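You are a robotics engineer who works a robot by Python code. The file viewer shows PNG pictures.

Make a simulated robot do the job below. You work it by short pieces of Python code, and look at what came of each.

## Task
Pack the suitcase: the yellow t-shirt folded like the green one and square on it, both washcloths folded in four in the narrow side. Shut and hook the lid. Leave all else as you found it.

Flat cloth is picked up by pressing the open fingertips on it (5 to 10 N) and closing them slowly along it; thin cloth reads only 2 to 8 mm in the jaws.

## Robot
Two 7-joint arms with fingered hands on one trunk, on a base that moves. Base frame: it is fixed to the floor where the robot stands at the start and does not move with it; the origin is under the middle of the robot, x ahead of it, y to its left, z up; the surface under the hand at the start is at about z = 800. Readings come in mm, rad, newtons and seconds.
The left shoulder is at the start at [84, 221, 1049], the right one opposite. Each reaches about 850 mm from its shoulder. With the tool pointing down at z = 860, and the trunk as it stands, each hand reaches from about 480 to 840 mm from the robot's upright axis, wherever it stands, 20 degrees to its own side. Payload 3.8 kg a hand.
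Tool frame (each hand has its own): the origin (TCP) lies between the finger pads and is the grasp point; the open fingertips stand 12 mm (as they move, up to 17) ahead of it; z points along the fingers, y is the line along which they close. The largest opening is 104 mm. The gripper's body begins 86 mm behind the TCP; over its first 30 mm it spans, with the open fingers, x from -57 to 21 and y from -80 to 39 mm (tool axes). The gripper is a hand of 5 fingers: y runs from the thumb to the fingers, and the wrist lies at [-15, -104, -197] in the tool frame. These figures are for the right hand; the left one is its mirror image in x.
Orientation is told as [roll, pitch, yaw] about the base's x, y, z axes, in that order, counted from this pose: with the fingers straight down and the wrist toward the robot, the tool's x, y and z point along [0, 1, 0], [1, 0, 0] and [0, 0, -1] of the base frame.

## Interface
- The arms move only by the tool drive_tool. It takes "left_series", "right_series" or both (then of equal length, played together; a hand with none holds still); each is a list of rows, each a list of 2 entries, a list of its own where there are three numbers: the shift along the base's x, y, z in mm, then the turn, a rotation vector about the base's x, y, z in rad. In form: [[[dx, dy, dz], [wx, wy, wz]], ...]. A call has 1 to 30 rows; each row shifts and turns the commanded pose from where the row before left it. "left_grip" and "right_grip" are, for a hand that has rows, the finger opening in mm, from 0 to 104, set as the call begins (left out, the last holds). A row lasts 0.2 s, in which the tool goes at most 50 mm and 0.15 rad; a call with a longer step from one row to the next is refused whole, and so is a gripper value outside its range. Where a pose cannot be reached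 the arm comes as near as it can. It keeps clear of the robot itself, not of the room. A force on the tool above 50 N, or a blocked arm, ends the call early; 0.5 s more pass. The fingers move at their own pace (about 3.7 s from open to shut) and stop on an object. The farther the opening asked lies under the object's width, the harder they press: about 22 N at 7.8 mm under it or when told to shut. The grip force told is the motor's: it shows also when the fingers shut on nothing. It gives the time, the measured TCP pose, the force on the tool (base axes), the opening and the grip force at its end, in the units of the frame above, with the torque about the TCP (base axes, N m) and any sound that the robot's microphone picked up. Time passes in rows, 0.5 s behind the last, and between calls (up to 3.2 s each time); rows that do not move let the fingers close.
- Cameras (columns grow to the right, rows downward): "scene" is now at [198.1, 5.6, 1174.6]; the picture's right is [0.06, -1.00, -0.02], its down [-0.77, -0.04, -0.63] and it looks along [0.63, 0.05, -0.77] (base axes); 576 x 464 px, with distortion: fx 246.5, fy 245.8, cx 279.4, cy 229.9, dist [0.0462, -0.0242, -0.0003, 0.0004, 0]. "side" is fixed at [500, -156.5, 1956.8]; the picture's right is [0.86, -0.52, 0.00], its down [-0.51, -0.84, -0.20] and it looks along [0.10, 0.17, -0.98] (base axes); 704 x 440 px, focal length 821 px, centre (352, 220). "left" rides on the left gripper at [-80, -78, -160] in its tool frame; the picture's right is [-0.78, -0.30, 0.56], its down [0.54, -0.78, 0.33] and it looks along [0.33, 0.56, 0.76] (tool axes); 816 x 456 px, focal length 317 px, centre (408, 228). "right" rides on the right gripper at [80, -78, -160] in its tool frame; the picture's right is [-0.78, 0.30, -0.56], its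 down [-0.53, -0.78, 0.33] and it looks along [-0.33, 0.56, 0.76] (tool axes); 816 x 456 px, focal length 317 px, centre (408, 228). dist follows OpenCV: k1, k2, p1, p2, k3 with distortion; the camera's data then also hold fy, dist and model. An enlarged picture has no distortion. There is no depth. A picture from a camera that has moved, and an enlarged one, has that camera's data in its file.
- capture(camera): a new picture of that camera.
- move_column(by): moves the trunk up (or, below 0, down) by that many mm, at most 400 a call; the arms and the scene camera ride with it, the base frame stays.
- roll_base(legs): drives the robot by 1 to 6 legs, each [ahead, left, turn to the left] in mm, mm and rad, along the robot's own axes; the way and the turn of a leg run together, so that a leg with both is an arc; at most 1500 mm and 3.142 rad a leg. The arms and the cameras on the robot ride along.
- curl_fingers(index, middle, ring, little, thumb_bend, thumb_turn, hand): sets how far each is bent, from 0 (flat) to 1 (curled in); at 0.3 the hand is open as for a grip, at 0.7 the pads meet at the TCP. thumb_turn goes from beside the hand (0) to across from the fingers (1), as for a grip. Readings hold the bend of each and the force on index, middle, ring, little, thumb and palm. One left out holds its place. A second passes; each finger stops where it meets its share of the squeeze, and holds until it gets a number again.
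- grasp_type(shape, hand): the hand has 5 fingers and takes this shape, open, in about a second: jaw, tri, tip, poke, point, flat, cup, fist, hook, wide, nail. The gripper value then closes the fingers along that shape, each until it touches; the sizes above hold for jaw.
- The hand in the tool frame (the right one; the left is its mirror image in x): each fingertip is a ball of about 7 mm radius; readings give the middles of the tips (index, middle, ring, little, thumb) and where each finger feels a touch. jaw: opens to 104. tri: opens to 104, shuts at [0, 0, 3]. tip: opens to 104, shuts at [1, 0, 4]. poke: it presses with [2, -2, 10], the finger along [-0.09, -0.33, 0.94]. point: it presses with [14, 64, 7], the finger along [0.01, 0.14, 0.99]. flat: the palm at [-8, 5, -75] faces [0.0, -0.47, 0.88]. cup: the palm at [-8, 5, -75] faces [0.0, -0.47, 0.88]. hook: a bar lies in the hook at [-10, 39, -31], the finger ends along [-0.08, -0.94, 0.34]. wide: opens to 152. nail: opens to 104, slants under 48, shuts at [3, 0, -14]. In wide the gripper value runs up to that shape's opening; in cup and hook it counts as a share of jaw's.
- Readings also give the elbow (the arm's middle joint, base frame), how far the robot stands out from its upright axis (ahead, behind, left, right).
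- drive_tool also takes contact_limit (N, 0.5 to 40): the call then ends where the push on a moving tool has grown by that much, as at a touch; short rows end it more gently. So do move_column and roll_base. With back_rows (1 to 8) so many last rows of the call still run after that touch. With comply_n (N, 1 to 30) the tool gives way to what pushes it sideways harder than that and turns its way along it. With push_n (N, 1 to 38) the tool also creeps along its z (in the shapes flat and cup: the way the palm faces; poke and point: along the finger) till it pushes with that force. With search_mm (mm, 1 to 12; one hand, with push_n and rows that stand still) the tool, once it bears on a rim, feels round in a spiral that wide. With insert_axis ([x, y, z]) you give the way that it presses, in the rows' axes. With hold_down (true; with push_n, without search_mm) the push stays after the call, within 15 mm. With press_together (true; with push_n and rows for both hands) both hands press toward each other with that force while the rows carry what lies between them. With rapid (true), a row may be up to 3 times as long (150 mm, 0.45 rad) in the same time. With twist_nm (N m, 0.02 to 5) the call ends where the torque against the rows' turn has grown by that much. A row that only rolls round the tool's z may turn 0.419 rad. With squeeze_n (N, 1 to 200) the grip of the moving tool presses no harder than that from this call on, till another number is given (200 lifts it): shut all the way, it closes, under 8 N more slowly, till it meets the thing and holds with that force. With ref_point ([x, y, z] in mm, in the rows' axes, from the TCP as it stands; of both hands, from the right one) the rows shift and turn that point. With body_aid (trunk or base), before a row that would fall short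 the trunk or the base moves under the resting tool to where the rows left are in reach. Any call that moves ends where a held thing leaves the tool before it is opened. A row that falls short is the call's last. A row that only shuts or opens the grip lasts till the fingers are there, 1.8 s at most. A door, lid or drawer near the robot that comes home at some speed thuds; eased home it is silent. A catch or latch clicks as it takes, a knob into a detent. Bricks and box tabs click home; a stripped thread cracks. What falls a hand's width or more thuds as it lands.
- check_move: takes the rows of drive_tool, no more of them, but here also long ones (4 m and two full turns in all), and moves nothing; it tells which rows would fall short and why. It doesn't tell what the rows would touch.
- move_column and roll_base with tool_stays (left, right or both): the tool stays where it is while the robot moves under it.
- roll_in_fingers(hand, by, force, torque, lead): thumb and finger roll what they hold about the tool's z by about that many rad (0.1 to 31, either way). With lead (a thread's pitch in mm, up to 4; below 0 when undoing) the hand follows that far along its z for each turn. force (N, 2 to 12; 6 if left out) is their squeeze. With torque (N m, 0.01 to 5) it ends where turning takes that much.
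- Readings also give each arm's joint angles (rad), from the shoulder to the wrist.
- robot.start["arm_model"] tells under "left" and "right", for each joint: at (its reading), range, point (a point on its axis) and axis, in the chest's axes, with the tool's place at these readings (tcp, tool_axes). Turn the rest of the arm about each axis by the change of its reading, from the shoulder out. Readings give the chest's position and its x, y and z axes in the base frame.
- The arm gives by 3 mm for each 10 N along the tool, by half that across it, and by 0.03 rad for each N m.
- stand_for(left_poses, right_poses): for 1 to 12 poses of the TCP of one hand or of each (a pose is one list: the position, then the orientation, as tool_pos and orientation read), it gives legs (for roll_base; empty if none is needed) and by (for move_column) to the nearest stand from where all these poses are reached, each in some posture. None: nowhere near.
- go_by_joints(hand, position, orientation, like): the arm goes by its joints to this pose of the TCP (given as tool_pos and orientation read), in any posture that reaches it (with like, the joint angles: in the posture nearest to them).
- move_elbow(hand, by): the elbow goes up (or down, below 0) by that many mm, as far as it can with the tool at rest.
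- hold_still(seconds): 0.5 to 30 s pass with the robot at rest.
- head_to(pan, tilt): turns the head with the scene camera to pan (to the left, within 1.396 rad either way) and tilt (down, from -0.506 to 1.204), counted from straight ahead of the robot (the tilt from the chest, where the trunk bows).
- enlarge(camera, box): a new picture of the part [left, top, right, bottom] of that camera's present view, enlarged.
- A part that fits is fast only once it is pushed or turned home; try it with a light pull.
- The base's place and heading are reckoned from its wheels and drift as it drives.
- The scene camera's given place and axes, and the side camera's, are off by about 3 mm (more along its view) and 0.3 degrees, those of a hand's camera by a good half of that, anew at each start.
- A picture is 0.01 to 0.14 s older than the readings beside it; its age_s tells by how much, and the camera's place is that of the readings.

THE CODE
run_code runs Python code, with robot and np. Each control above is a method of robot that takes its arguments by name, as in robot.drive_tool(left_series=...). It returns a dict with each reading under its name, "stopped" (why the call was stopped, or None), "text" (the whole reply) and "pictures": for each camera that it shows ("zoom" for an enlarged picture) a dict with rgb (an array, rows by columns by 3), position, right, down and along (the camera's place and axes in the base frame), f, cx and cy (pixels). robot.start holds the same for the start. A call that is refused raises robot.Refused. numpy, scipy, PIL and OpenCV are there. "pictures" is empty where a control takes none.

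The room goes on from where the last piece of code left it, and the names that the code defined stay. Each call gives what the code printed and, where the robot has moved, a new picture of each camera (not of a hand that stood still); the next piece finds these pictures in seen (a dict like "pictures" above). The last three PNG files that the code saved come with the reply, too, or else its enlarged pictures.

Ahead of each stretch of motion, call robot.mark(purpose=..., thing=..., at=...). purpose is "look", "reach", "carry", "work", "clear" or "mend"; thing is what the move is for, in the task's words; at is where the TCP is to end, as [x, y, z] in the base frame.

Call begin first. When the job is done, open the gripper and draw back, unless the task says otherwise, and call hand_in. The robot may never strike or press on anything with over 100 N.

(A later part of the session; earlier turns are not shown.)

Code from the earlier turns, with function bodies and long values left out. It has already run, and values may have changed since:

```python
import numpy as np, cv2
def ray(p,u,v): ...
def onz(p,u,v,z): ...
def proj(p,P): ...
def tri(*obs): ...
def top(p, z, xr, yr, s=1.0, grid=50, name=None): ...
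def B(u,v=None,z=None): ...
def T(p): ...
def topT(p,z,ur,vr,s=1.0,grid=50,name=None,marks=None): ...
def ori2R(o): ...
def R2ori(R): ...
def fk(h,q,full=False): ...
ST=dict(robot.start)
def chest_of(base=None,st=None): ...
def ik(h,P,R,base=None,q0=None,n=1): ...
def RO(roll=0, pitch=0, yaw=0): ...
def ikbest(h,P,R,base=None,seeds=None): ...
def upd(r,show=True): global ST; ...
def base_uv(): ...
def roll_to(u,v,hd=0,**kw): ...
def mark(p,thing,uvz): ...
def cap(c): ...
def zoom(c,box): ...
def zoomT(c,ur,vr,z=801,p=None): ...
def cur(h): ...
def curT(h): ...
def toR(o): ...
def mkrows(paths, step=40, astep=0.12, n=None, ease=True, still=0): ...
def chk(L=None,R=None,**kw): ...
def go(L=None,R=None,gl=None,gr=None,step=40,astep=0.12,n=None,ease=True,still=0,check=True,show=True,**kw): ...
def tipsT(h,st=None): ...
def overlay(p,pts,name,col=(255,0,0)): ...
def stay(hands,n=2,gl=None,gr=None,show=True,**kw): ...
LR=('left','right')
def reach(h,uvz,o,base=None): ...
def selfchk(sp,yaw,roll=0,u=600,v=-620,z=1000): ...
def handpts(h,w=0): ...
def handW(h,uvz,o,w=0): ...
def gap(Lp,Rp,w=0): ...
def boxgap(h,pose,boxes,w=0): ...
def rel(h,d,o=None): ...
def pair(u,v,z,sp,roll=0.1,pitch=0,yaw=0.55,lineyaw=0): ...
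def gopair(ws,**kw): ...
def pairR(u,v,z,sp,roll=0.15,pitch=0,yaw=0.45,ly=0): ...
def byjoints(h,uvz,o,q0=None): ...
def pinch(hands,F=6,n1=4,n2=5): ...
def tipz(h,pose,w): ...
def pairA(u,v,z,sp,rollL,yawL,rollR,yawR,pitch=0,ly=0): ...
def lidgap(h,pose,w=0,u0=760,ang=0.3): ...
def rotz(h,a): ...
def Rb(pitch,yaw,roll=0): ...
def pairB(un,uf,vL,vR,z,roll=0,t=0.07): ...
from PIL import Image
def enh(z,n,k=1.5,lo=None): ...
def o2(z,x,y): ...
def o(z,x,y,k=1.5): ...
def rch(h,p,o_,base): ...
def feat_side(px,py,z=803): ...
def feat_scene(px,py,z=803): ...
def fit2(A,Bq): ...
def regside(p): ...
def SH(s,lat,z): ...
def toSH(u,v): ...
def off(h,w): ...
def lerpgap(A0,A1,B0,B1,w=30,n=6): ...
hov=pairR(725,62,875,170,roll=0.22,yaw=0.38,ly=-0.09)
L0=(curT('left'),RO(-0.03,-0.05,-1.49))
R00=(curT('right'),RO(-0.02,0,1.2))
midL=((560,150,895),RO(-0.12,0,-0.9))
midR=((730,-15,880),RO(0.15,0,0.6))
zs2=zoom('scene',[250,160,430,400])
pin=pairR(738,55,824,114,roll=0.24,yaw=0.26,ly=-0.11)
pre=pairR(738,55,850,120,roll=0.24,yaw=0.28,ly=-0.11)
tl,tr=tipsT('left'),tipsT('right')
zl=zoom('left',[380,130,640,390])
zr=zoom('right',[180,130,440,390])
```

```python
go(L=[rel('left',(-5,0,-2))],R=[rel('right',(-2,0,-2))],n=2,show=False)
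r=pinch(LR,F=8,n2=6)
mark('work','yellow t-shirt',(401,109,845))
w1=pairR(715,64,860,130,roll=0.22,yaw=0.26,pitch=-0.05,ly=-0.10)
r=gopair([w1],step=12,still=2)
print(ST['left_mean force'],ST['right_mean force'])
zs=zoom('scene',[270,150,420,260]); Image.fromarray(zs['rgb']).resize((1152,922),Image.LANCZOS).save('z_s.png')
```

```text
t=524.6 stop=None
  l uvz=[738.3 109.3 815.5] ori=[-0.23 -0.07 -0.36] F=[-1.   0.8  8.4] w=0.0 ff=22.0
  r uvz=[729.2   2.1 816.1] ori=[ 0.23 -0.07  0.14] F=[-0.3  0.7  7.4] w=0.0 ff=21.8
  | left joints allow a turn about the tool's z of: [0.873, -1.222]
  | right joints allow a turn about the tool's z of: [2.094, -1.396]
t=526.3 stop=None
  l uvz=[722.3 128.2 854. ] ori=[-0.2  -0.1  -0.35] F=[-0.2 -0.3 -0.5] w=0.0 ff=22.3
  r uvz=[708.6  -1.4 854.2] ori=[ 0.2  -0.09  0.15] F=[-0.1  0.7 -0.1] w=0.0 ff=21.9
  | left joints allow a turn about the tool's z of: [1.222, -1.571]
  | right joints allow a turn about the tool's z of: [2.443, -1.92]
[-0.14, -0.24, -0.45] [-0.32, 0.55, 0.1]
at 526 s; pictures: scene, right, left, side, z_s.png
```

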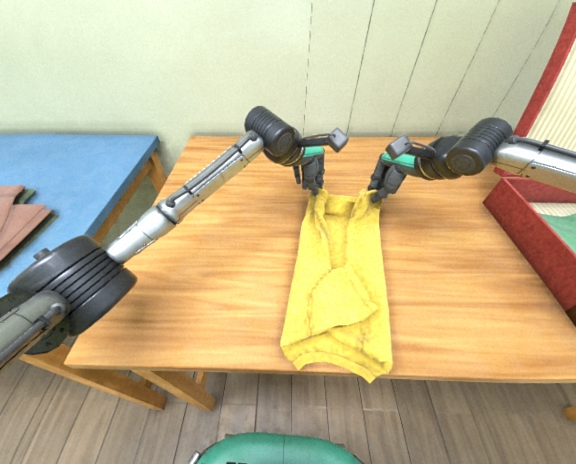

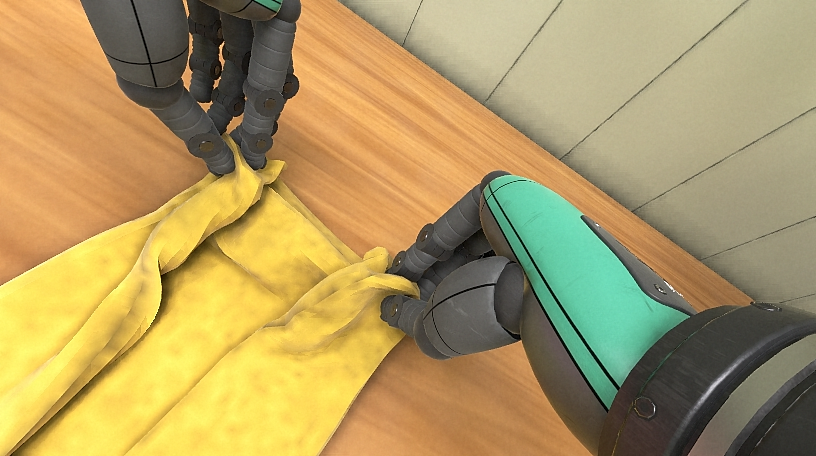

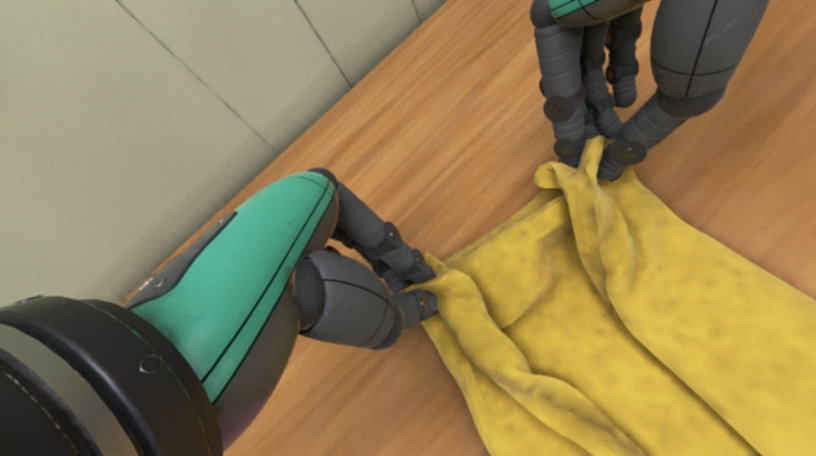

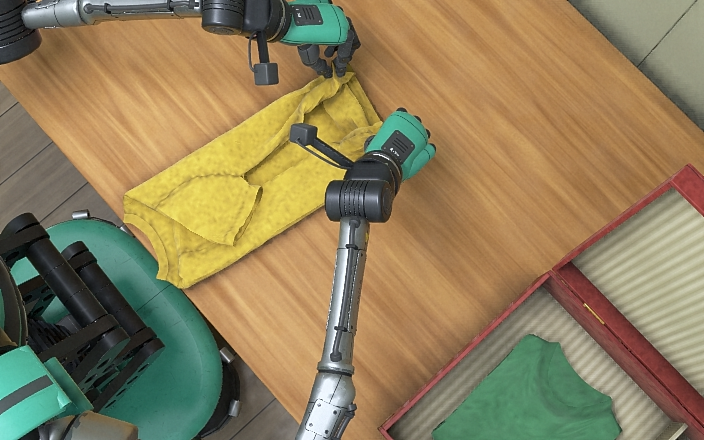

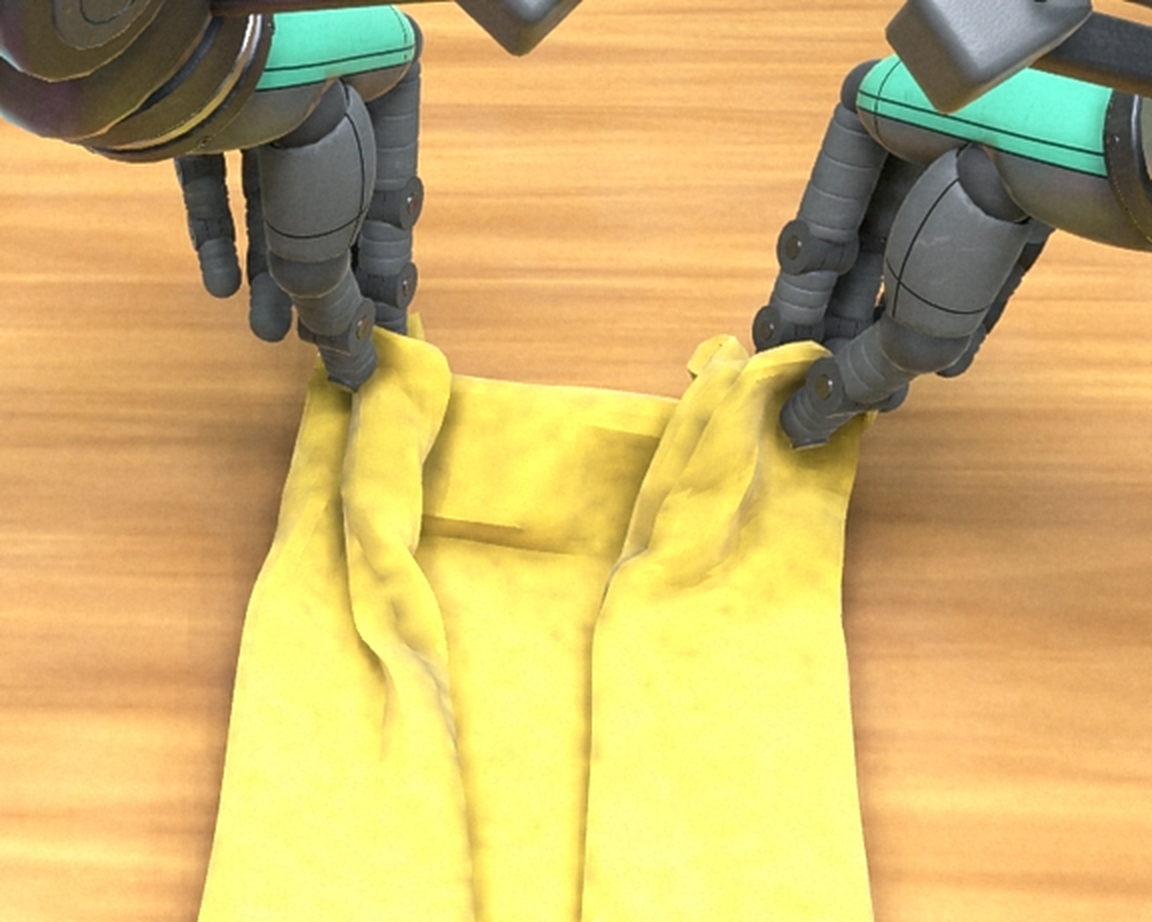

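```python
def rpair(w,base):
    out=[]
    for h,(p,o_) in zip(('left','right'),w):
        e,q=rch(h,p,o_,base); out.append((e,round(q[3],2),round(q[1],2),round(q[5],2)))
    return out
for bu in (-130,-170,-210):
  for dz in (0,60):
    print(bu,dz)
    for nm,w in (('apex',pairR(565,93,955,138,0.15,-0.4,0.26,-0.09)),('end',pairR(400,108,845,138,0.05,-0.9,0.26,-0.09)),('scoop',pairR(340,108,800,125,0.0,-0.75,0.3,0)),('lift',pairR(420,108,1000,125,0.2,-0.3,0.22,0))):
        print('  ',nm,rpair(w,(bu,100,dz)),gap(*w))
```

```text
-130 0
   apex [(0, np.float64(1.59), np.float64(0.57), np.float64(-0.95)), (0, np.float64(1.68), np.float64(0.57), np.float64(-1.09))] 20.4
   end [(0, np.float64(2.22), np.float64(0.92), np.float64(-0.86)), (0, np.float64(2.21), np.float64(0.78), np.float64(-1.24))] -14.8
   scoop [(0, np.float64(2.33), np.float64(0.91), np.float64(-1.18)), (0, np.float64(2.3), np.float64(0.83), np.float64(-1.22))] -36.6
   lift [(0, np.float64(2.18), np.float64(0.79), np.float64(-1.36)), (0, np.float64(2.15), np.float64(0.72), np.float64(-1.39))] 17.1
-130 60
   apex [(0, np.float64(1.57), np.float64(0.58), np.float64(-0.83)), (0, np.float64(1.67), np.float64(0.58), np.float64(-0.99))] 20.4
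   end [(0, np.float64(2.07), np.float64(0.86), np.float64(-0.8)), (0, np.float64(2.05), np.float64(0.74), np.float64(-1.18))] -14.8
   scoop [(0, np.float64(2.16), np.float64(0.85), np.float64(-1.1)), (0, np.float64(2.13), np.float64(0.79), np.float64(-1.14))] -36.6
   lift [(0, np.float64(2.2), np.float64(0.83), np.float64(-1.24)), (0, np.float64(2.18), np.float64(0.76), np.float64(-1.27))] 17.1
-170 0
   apex [(0, np.float64(1.38), np.float64(0.47), np.float64(-0.88)), (0, np.float64(1.49), np.float64(0.49), np.float64(-1.01))] 20.4
   end [(0, np.float64(2.09), np.float64(0.85), np.float64(-0.78)), (0, np.float64(2.09), np.float64(0.73), np.float64(-1.15))] -14.8
   scoop [(0, np.float64(2.22), np.float64(0.86), np.float64(-1.1)), (0, np.float64(2.19), np.float64(0.8), np.float64(-1.14))] -36.6
   lift [(0, np.float64(2.03), np.float64(0.73), np.float64(-1.3)), (0, np.float64(2.0), np.float64(0.66), np.float64(-1.32))] 17.1
-170 60
   apex [(0, np.float64(1.36), np.float64(0.48), np.float64(-0.77)), (0, np.float64(1.47), np.float64(0.5), np.float64(-0.91))] 20.4
   end [(0, np.float64(1.95), np.float64(0.79), np.float64(-0.71)), (0, np.float64(1.95), np.float64(0.69), np.float64(-1.09))] -14.8
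   scoop [(0, np.float64(2.06), np.float64(0.81), np.float64(-1.02)), (0, np.float64(2.04), np.float64(0.75), np.float64(-1.06))] -36.6
   lift [(0, np.float64(2.05), np.float64(0.77), np.float64(-1.19)), (0, np.float64(2.02), np.float64(0.7), np.float64(-1.21))] 17.1
-210 0
   apex [(0, np.float64(1.12), np.float64(0.36), np.float64(-0.81)), (0, np.float64(1.26), np.float64(0.39), np.float64(-0.92))] 20.4
   end [(0, np.float64(1.96), np.float64(0.77), np.float64(-0.69)), (0, np.float64(1.97), np.float64(0.68), np.float64(-1.06))] -14.8
   scoop [(0, np.float64(2.11), np.float64(0.81), np.float64(-1.02)), (0, np.float64(2.08), np.float64(0.75), np.float64(-1.05))] -36.6
   lift [(0, np.float64(1.86), np.float64(0.66), np.float64(-1.25)), (0, np.float64(1.84), np.float64(0.6), np.float64(-1.26))] 17.1
-210 60
   apex [(0, np.float64(1.1), np.float64(0.37), np.float64(-0.69)), (0, np.float64(1.24), np.float64(0.39), np.float64(-0.82))] 20.4
   end [(0, np.float64(1.82), np.float64(0.7), np.float64(-0.62)), (0, np.float64(1.82), np.float64(0.63), np.float64(-1.0))] -14.8
   scoop [(0, np.float64(1.96), np.float64(0.76), np.float64(-0.94)), (0, np.float64(1.93), np.float64(0.7), np.float64(-0.98))] -36.6
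   lift [(0, np.float64(1.88), np.float64(0.69), np.float64(-1.13)), (0, np.float64(1.86), np.float64(0.63), np.float64(-1.15))] 17.1
at 526 s; pictures: none, as the robot has not moved
```

```python
w2=pairR(645,80,922,135,roll=0.22,yaw=0.26,pitch=-0.2,ly=-0.10)
w3=pairR(572,90,952,138,roll=0.22,yaw=0.26,pitch=-0.4,ly=-0.10)
r=gopair([w2,w3],step=22,still=2)
print(ST['left_mean force'],ST['right_mean force'])
if abs(ST['left_mean force'][1])<3 and ST['left_finger_force']>6 and ST['right_finger_force']>6:
    roll_to(-160,100,tool_stays='both')
print(ST['left_joint angles'],ST['right_joint angles'])
zs2=zoom('scene',[200,90,380,290])
a=topT(zs2,808,(310,700),(-60,260),2.2,grid=20,name='t_s.png')
Image.fromarray(zs2['rgb']).resize((1152,922),Image.LANCZOS).save('z_s.png')
```

```text
t=529.5 stop=None
  l uvz=[578.8 159.  952.3] ori=[-0.1  -0.44 -0.38] F=[-0.1 -0.2 -0.3] w=0.0 ff=21.7
  r uvz=[567.4  21.4 951.7] ori=[ 0.1  -0.44  0.18] F=[0.4 1.  0.2] w=0.0 ff=22.1
  | left joints allow a turn about the tool's z of: [4.014, -0.873]
  | right joints allow a turn about the tool's z of: [0.0, -0.524]
[-0.16, -0.24, -0.37] [-0.03, 0.95, 0.28]
t=530.0 stop=None
  l uvz=[578.8 159.  952.3] ori=[-0.1  -0.44 -0.38] F=[ 0.  -0.3 -0.3] w=0.0 ff=21.8
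  r uvz=[567.5  21.4 951.7] ori=[ 0.1  -0.44  0.18] F=[0.3 1.1 0.1] w=0.0 ff=22.0
  | cut short: leg 1
base (array([ 73.8, 176.4]), 0.012)
[0.998, 0.539, -0.86, 2.276, 0.374, -1.346, 0.843] [1.67, 1.396, -1.48, 2.508, 0.588, -0.946, 1.279]
at 530 s; pictures: scene, right, left, side, t_s.png, z_s.png
```

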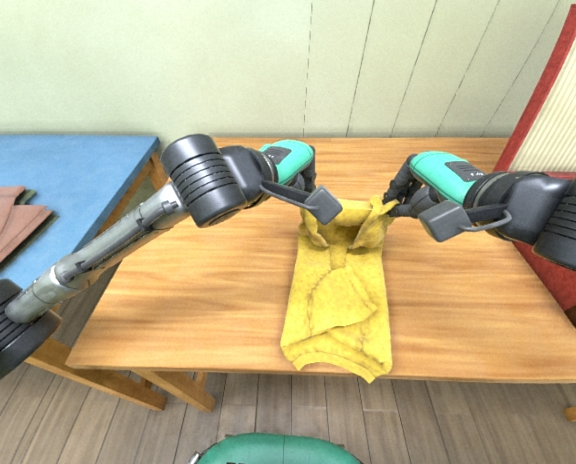

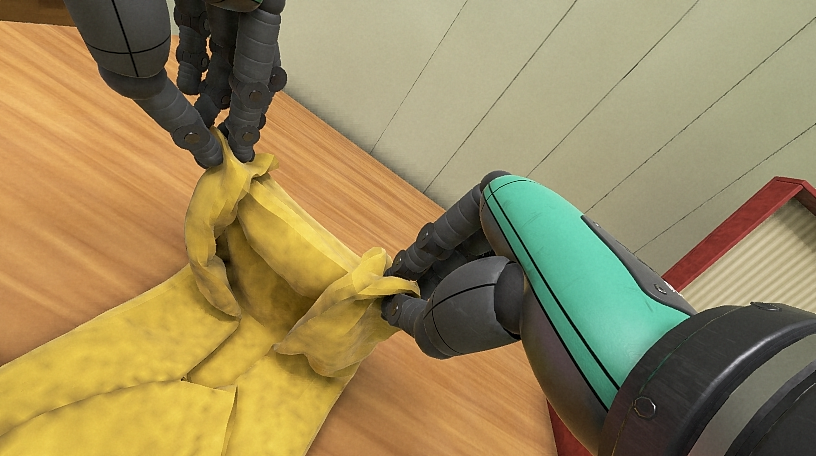

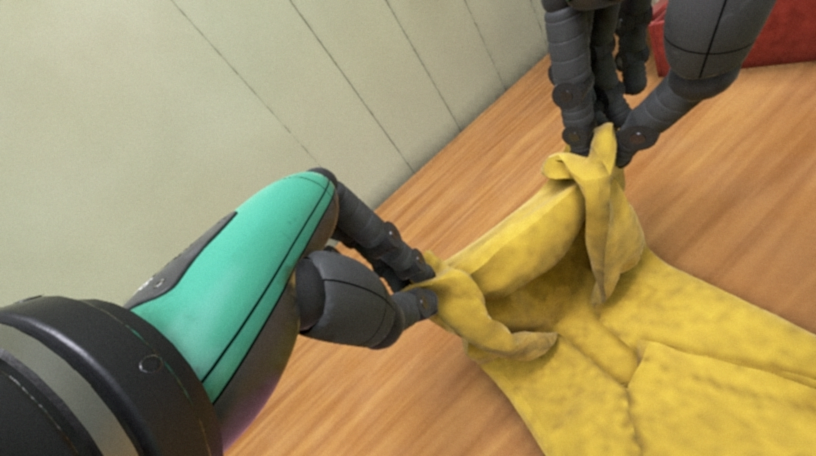

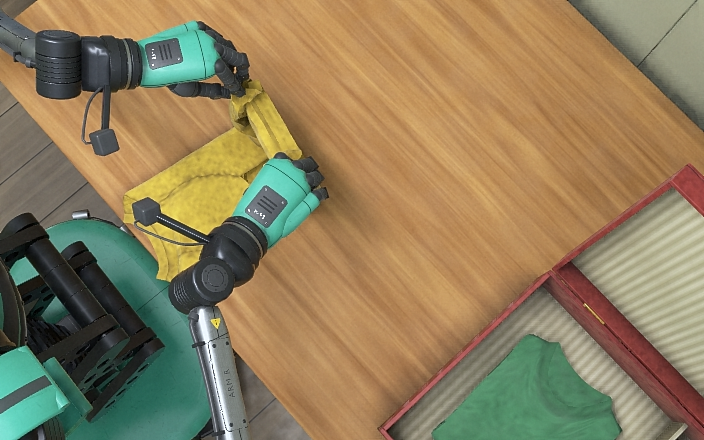

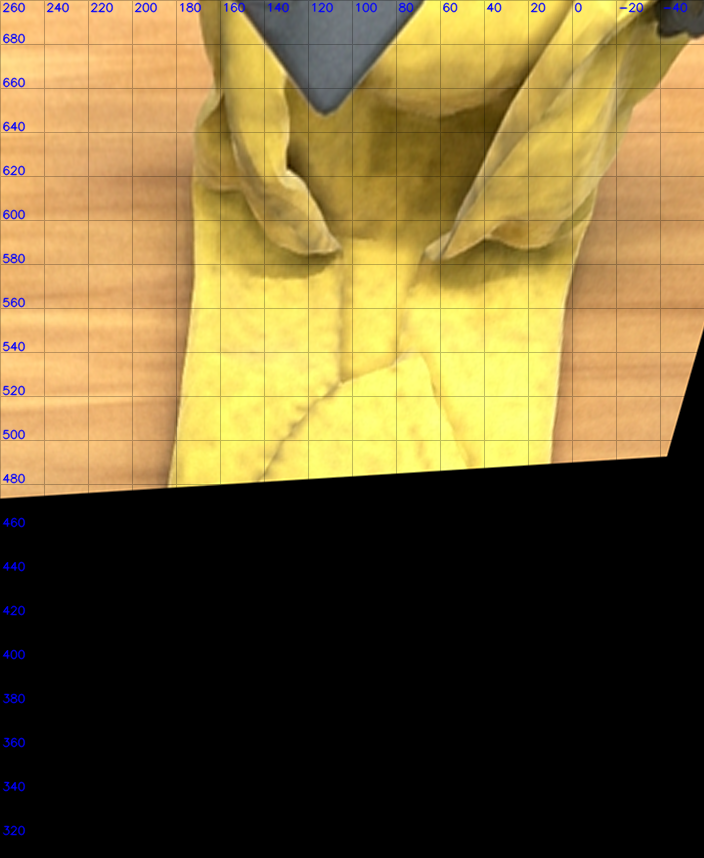

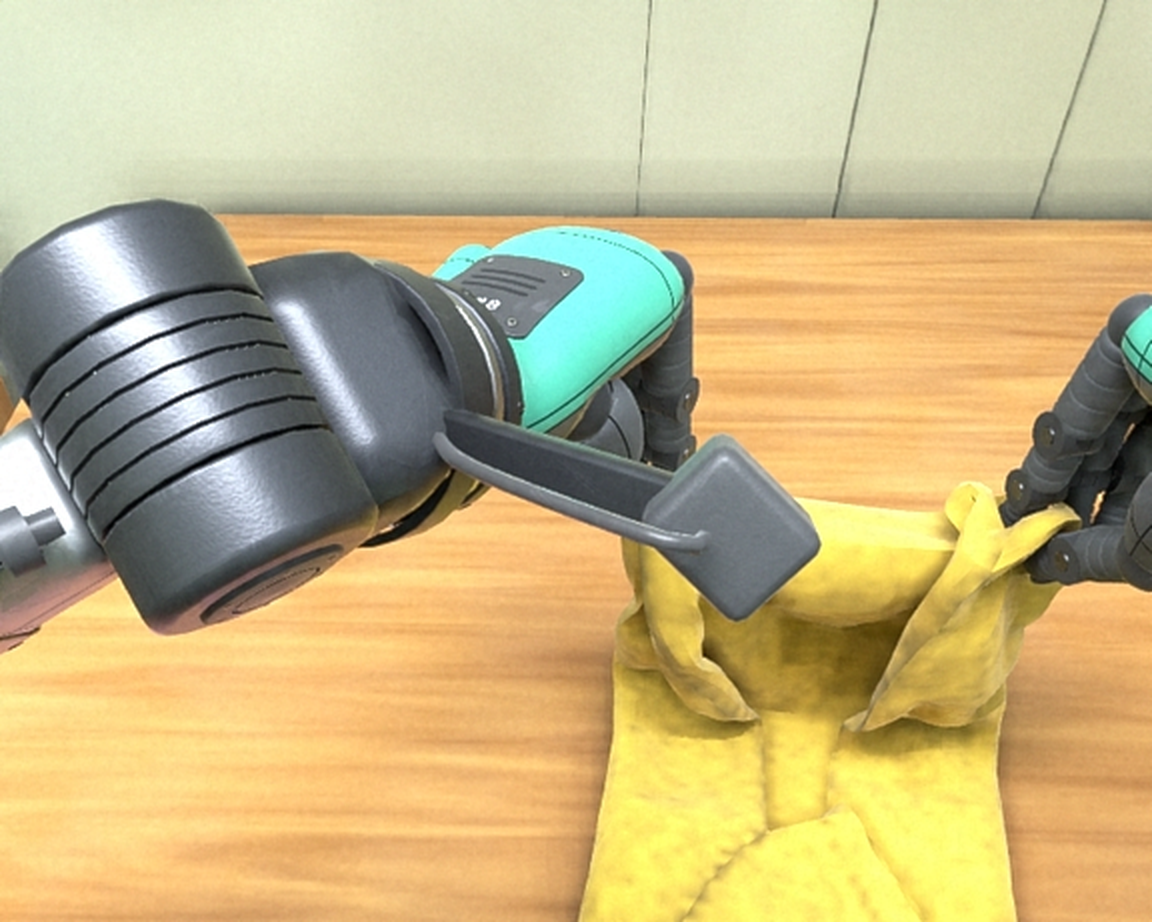

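```python
print(ST['text'][:1500])
```

```text
clock: 530.0
left_tool_pos: [539.2, 263.8, 952.3]
left_orientation: [-0.102, -0.44, -0.195]
left_contact_force: [0.1, -0.3, -0.3]
left_torque: [-0.01, -0.01, -0.02]
left_gripper_width: 0.0
left_finger_force: 21.8
left_shape: jaw
left_bend: [0.67, 0.7, 0.72, 0.72, 0.69, 1.0]
left_finger forces: [0.0, 0.0, 0.0, 0.0, 0.1, 0.0]
left_fingertips: [[-6.7, 5.2, 5.1], [10.2, 7.3, 2.5], [27.5, 0.1, 0.9], [42.6, 2.2, -13.4], [-0.6, -9.6, 4.5]]
left_joint angles: [0.998, 0.539, -0.86, 2.276, 0.374, -1.346, 0.843]
left_elbow: [238.0, 583.9, 919.2]
right_tool_pos: [553.6, 126.5, 951.7]
right_orientation: [0.103, -0.436, 0.368]
right_contact_force: [0.1, 1.1, 0.1]
right_torque: [-0.09, 0.03, -0.07]
right_gripper_width: 0.0
right_finger_force: 22.0
right_shape: jaw
right_bend: [0.69, 0.71, 0.72, 0.72, 0.67, 1.0]
right_finger forces: [0.0, 0.0, 0.0, 0.1, 0.0, 0.0]
right_fingertips: [[6.2, 4.2, 4.9], [-14.6, 3.9, 5.2], [-26.4, -0.9, -0.5], [-43.1, 2.7, -11.9], [-0.3, -12.2, 2.8]]
right_joint angles: [1.67, 1.396, -1.48, 2.508, 0.588, -0.946, 1.279]
right_elbow: [286.1, -279.0, 1084.1]
trunk travel left (down, up): [-174.0, 283.0]
robot x, y, heading: [39.7, 187.0, 0.199]
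stands out: [540.0, 380.0, 420.0, 570.0]
chest position: [72.5, 192.5, 1097.7]
chest axes: [[0.9596, 0.1896, -0.208], [-0.1938, 0.981, 0.0001], [0.2041, 0.0403, 0.9781]]
head pan, tilt: [0.063, 0.623]
cut short: leg 1
at 530 s; pictures: none, as the robot has not moved
```

```python
r=upd(robot.roll_base(legs=[[-120,0,0]],tool_stays='both')); print(base_uv(),ST['left_joint angles'],ST['right_joint angles'])
```

```text
t=533.1 stop=None
  l uvz=[582.  160.  951.9] ori=[-0.1  -0.44 -0.38] F=[-0.5 -0.6 -0.4] w=0.0 ff=22.0
  r uvz=[570.8  23.  951.4] ori=[ 0.1  -0.44  0.18] F=[-0.3  1.   0.5] w=0.0 ff=22.0
(array([-39. , 176.5]), 0.013) [1.138, 0.426, -0.843, 1.827, 0.489, -1.117, 0.654] [1.691, 1.115, -1.491, 2.056, 0.682, -0.819, 1.127]
at 533 s; pictures: scene, right, side
```

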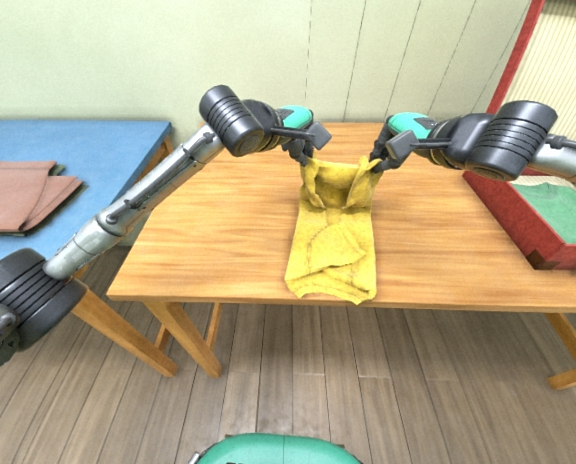

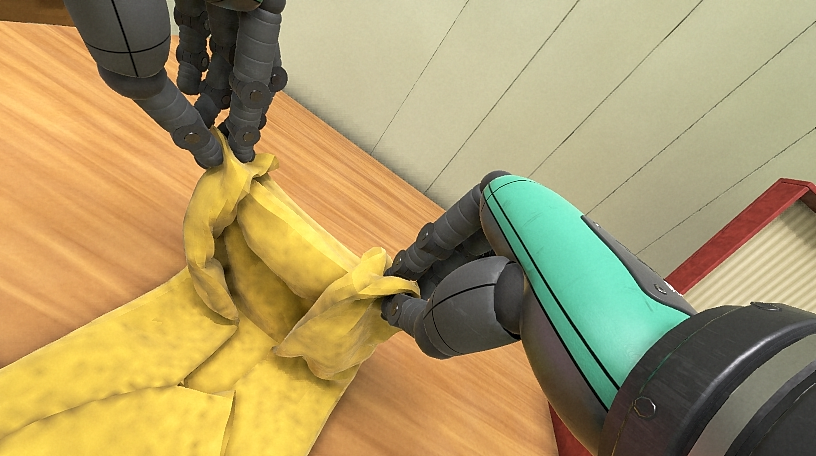

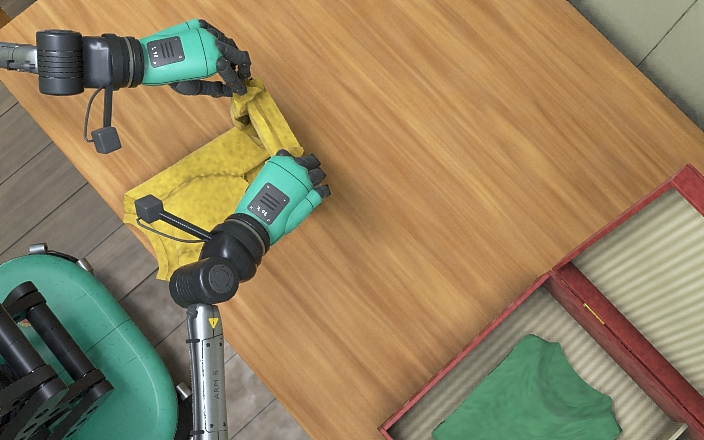

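```python
roll_to(-165,100,tool_stays='both'); print(ST['left_joint angles'],ST['right_joint angles'],T(ST['left_elbow']),T(ST['right_elbow']))
zs2=zoom('scene',[210,110,350,260])
a=topT(zs2,808,(310,700),(-60,260),2.2,grid=20,name='t_s.png')
Image.fromarray(zs2['rgb']).resize((1152,922),Image.LANCZOS).save('z_s.png')
```

```text
t=536.9 stop=None
  l uvz=[582.9 159.  952. ] ori=[-0.09 -0.44 -0.38] F=[-0.6 -0.1 -0.3] w=0.0 ff=22.5
  r uvz=[571.9  21.3 951.5] ori=[ 0.11 -0.44  0.18] F=[-0.2  1.   0.2] w=0.0 ff=22.4
base (array([-162.5,   99.6]), -0.001)
[1.295, 0.393, -0.771, 1.297, 0.789, -0.874, 0.246] [1.714, 0.602, -1.494, 1.433, 0.754, -0.737, 0.997] [158.74138919 409.73115742 978.9       ] [ 159.2770842  -266.25328252 1075.1       ]
at 537 s; pictures: scene, side, t_s.png, z_s.png
```

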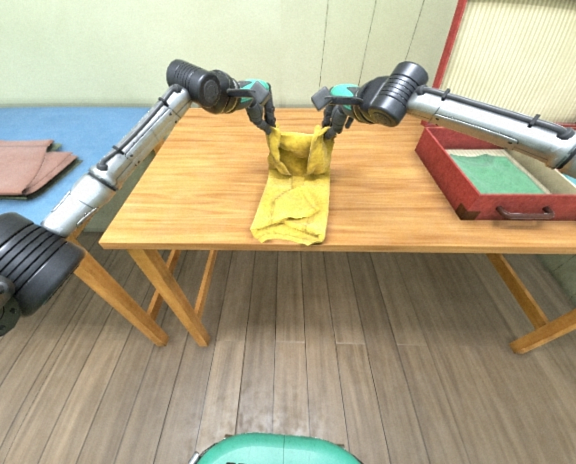

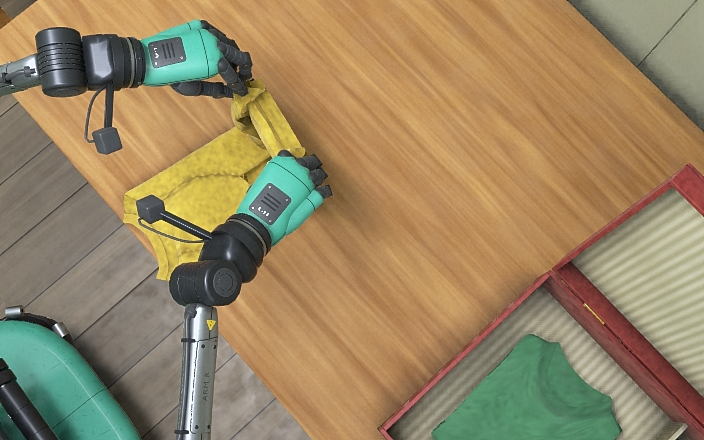

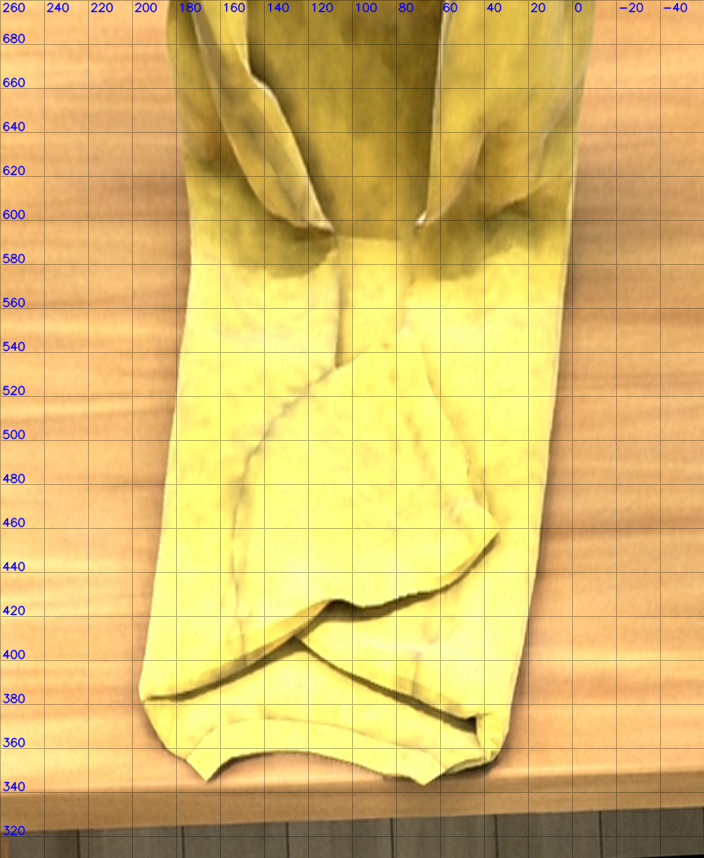

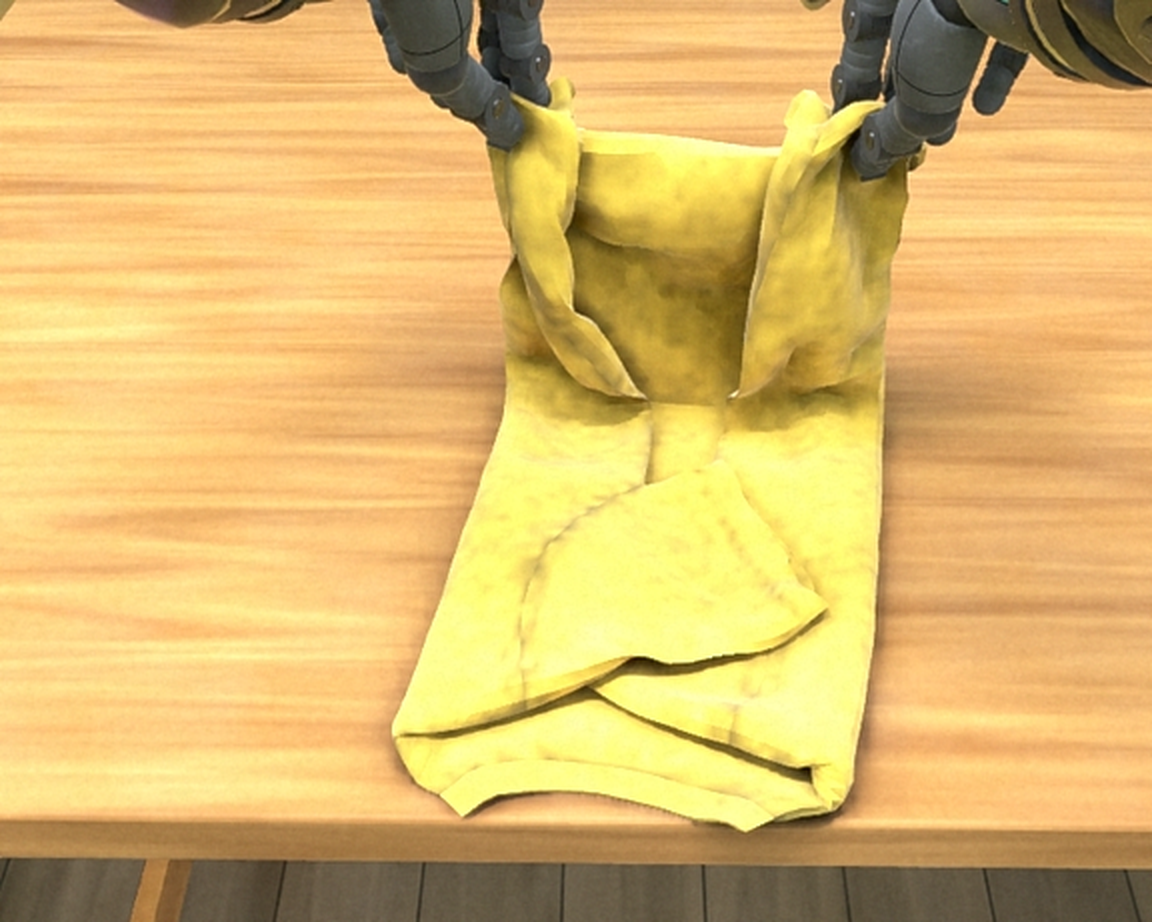

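```python
TABLE=[((346,-900,770),(1090,520,800)),((350,25,800),(570,200,818))]
w4=pairR(505,98,930,138,roll=0.22,yaw=0.26,pitch=-0.55,ly=-0.11)
w5=pairR(442,105,878,138,roll=0.22,yaw=0.26,pitch=-0.75,ly=-0.11)
w6=pairR(404,109,842,138,roll=0.22,yaw=0.26,pitch=-0.88,ly=-0.11)
for w in (w4,w5,w6): print(gap(*w),boxgap('left',w[0],TABLE,0),boxgap('right',w[1],TABLE,0),boxgap('left',w[0],TABLE,22))
r=gopair([w4,w5,w6],step=18,still=2)
zs2=zoom('scene',[220,150,360,270])
a=topT(zs2,815,(310,640),(-20,230),2.6,grid=20,name='t_s.png')
Image.fromarray(zs2['rgb']).resize((1152,922),Image.LANCZOS).save('z_s.png')
zd=zoom('side',[100,100,360,310]); a=topT(regside(zd),815,(310,640),(-20,230),2.6,grid=20,name='t_d.png')
```

```text
45.5 [115.6, 97.6] [115.6, 97.6] [109.6, 91.6]
45.5 [63.0, 45.0] [63.0, 45.0] [55.3, 37.3]
45.5 [24.8, 6.8] [24.8, 6.8] [18.1, 0.1]
t=541.2 stop=None
  l uvz=[411.4 176.4 842.9] ori=[ 0.1  -0.89 -0.52] F=[-0.2 -0.2 -0.2] w=0.0 ff=21.9
  r uvz=[395.6  40.  842.5] ori=[-0.1  -0.89  0.3 ] F=[0.3 1.1 0.7] w=0.0 ff=22.8
  | left joints allow a turn about the tool's z of: [5.236, -0.698]
  | right joints allow a turn about the tool's z of: [2.793, -1.92]
at 541 s; pictures: scene, right, left, side, t_s.png, z_s.png, t_d.png
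```

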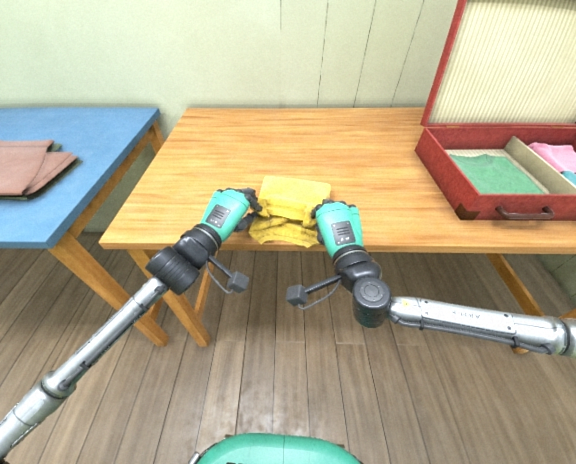

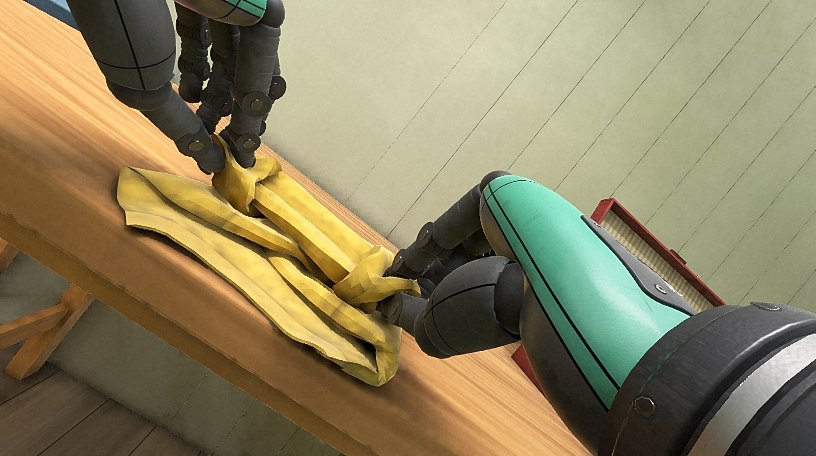

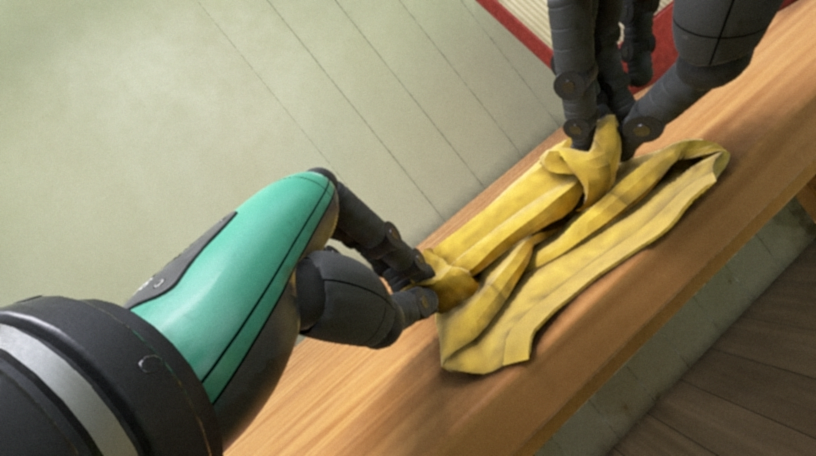

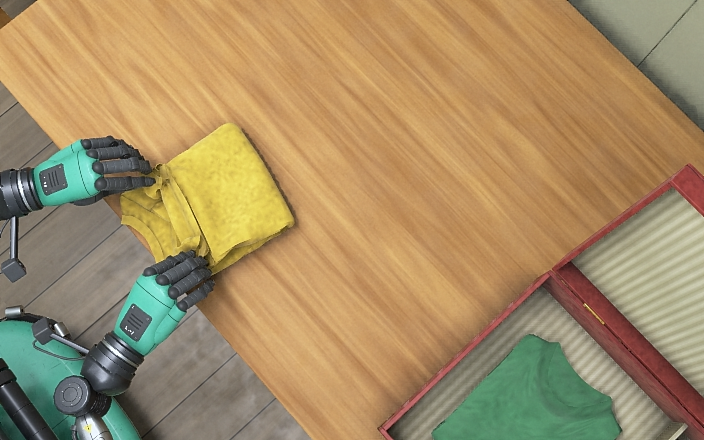

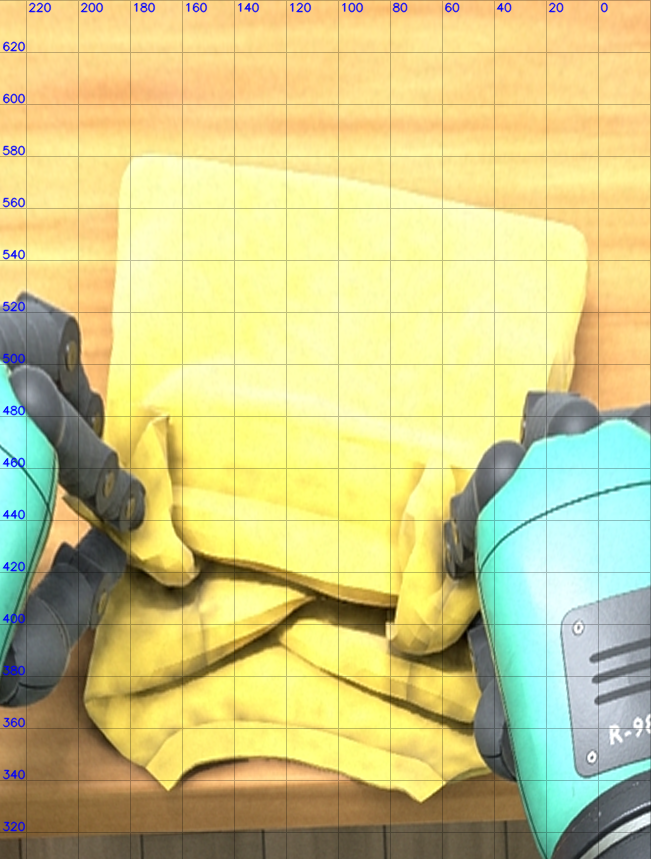

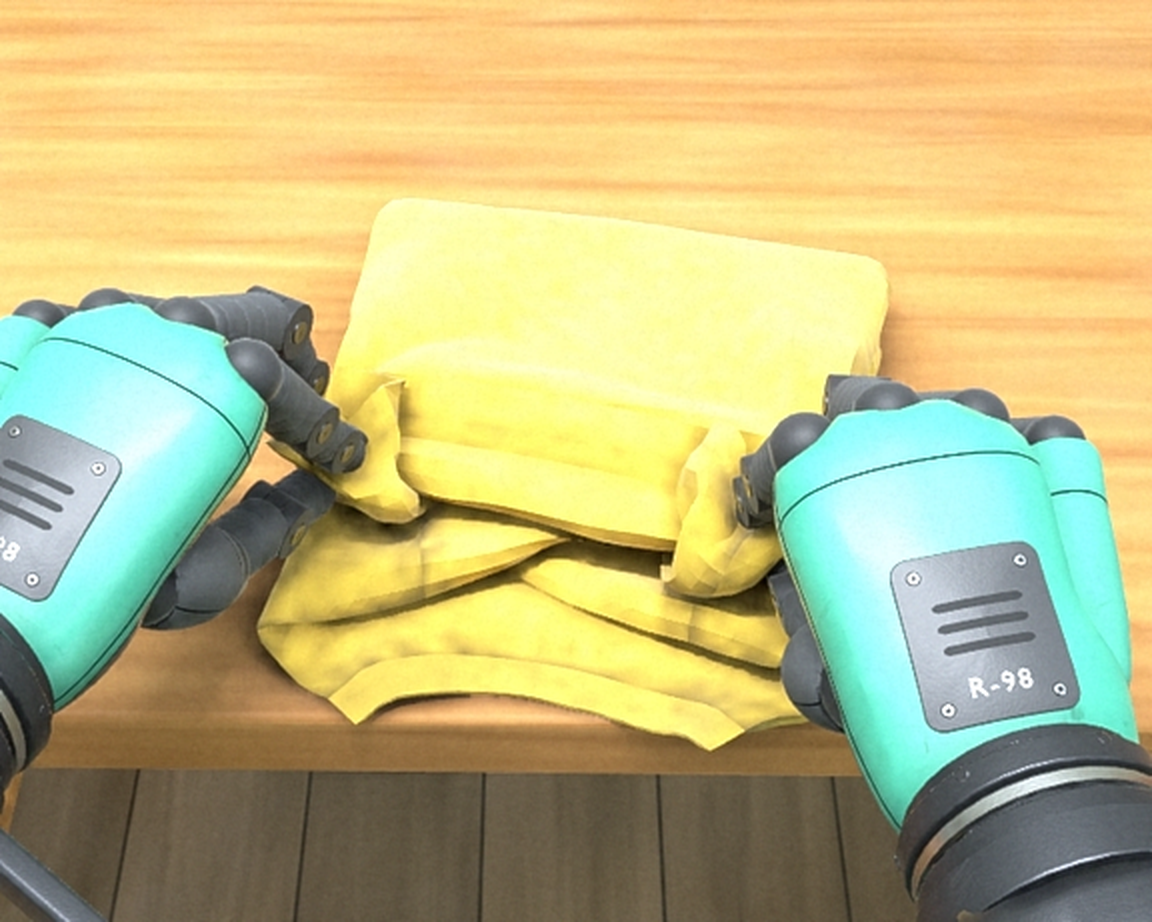

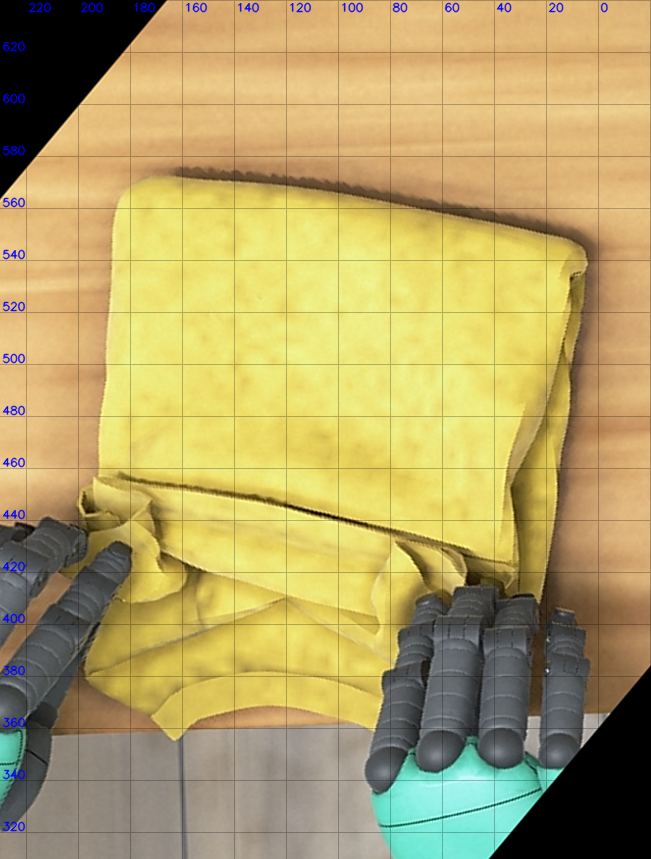

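```python
print(tipsT('left'),tipsT('right'))
zr=zoom('right',[200,120,440,400]); zl=zoom('left',[410,110,660,380])
Image.fromarray(zr['rgb']).resize((1428,798),Image.LANCZOS).save('z_r.png'); Image.fromarray(zl['rgb']).resize((1428,798),Image.LANCZOS).save('z_l.png')
# height of the fold edge: compare scene and side at the two far corners
zsx=zs2
for nm,(xs,ys),(ud,vd) in (('far right',(880/2,262/2),(546,8)),('far left',(395/2,199/2),(571,172))):
    for z in (815,820,825,830):
        print(nm,z,np.round(T(onz(zsx,xs,ys,z))[:2]))
```

```text
[[415.  167.2 843.3]
 [421.5 182.6 847.7]
 [423.7 200.9 844.2]
 [420.9 218.1 855.8]
 [407.4 177.5 833. ]] [[401.2  47.8 842.5]
 [405.2  27.2 843.2]
 [400.5  14.1 843.8]
 [397.6  -3.  854.8]
 [391.9  38.8 831.8]]
far right 815 [550.   6.]
far right 820 [543.   7.]
far right 825 [536.   8.]
far right 830 [530.   9.]
far left 815 [580. 178.]
far left 820 [573. 177.]
far left 825 [566. 176.]
far left 830 [559. 175.]
at 541 s; pictures: z_r.png, z_l.png
```

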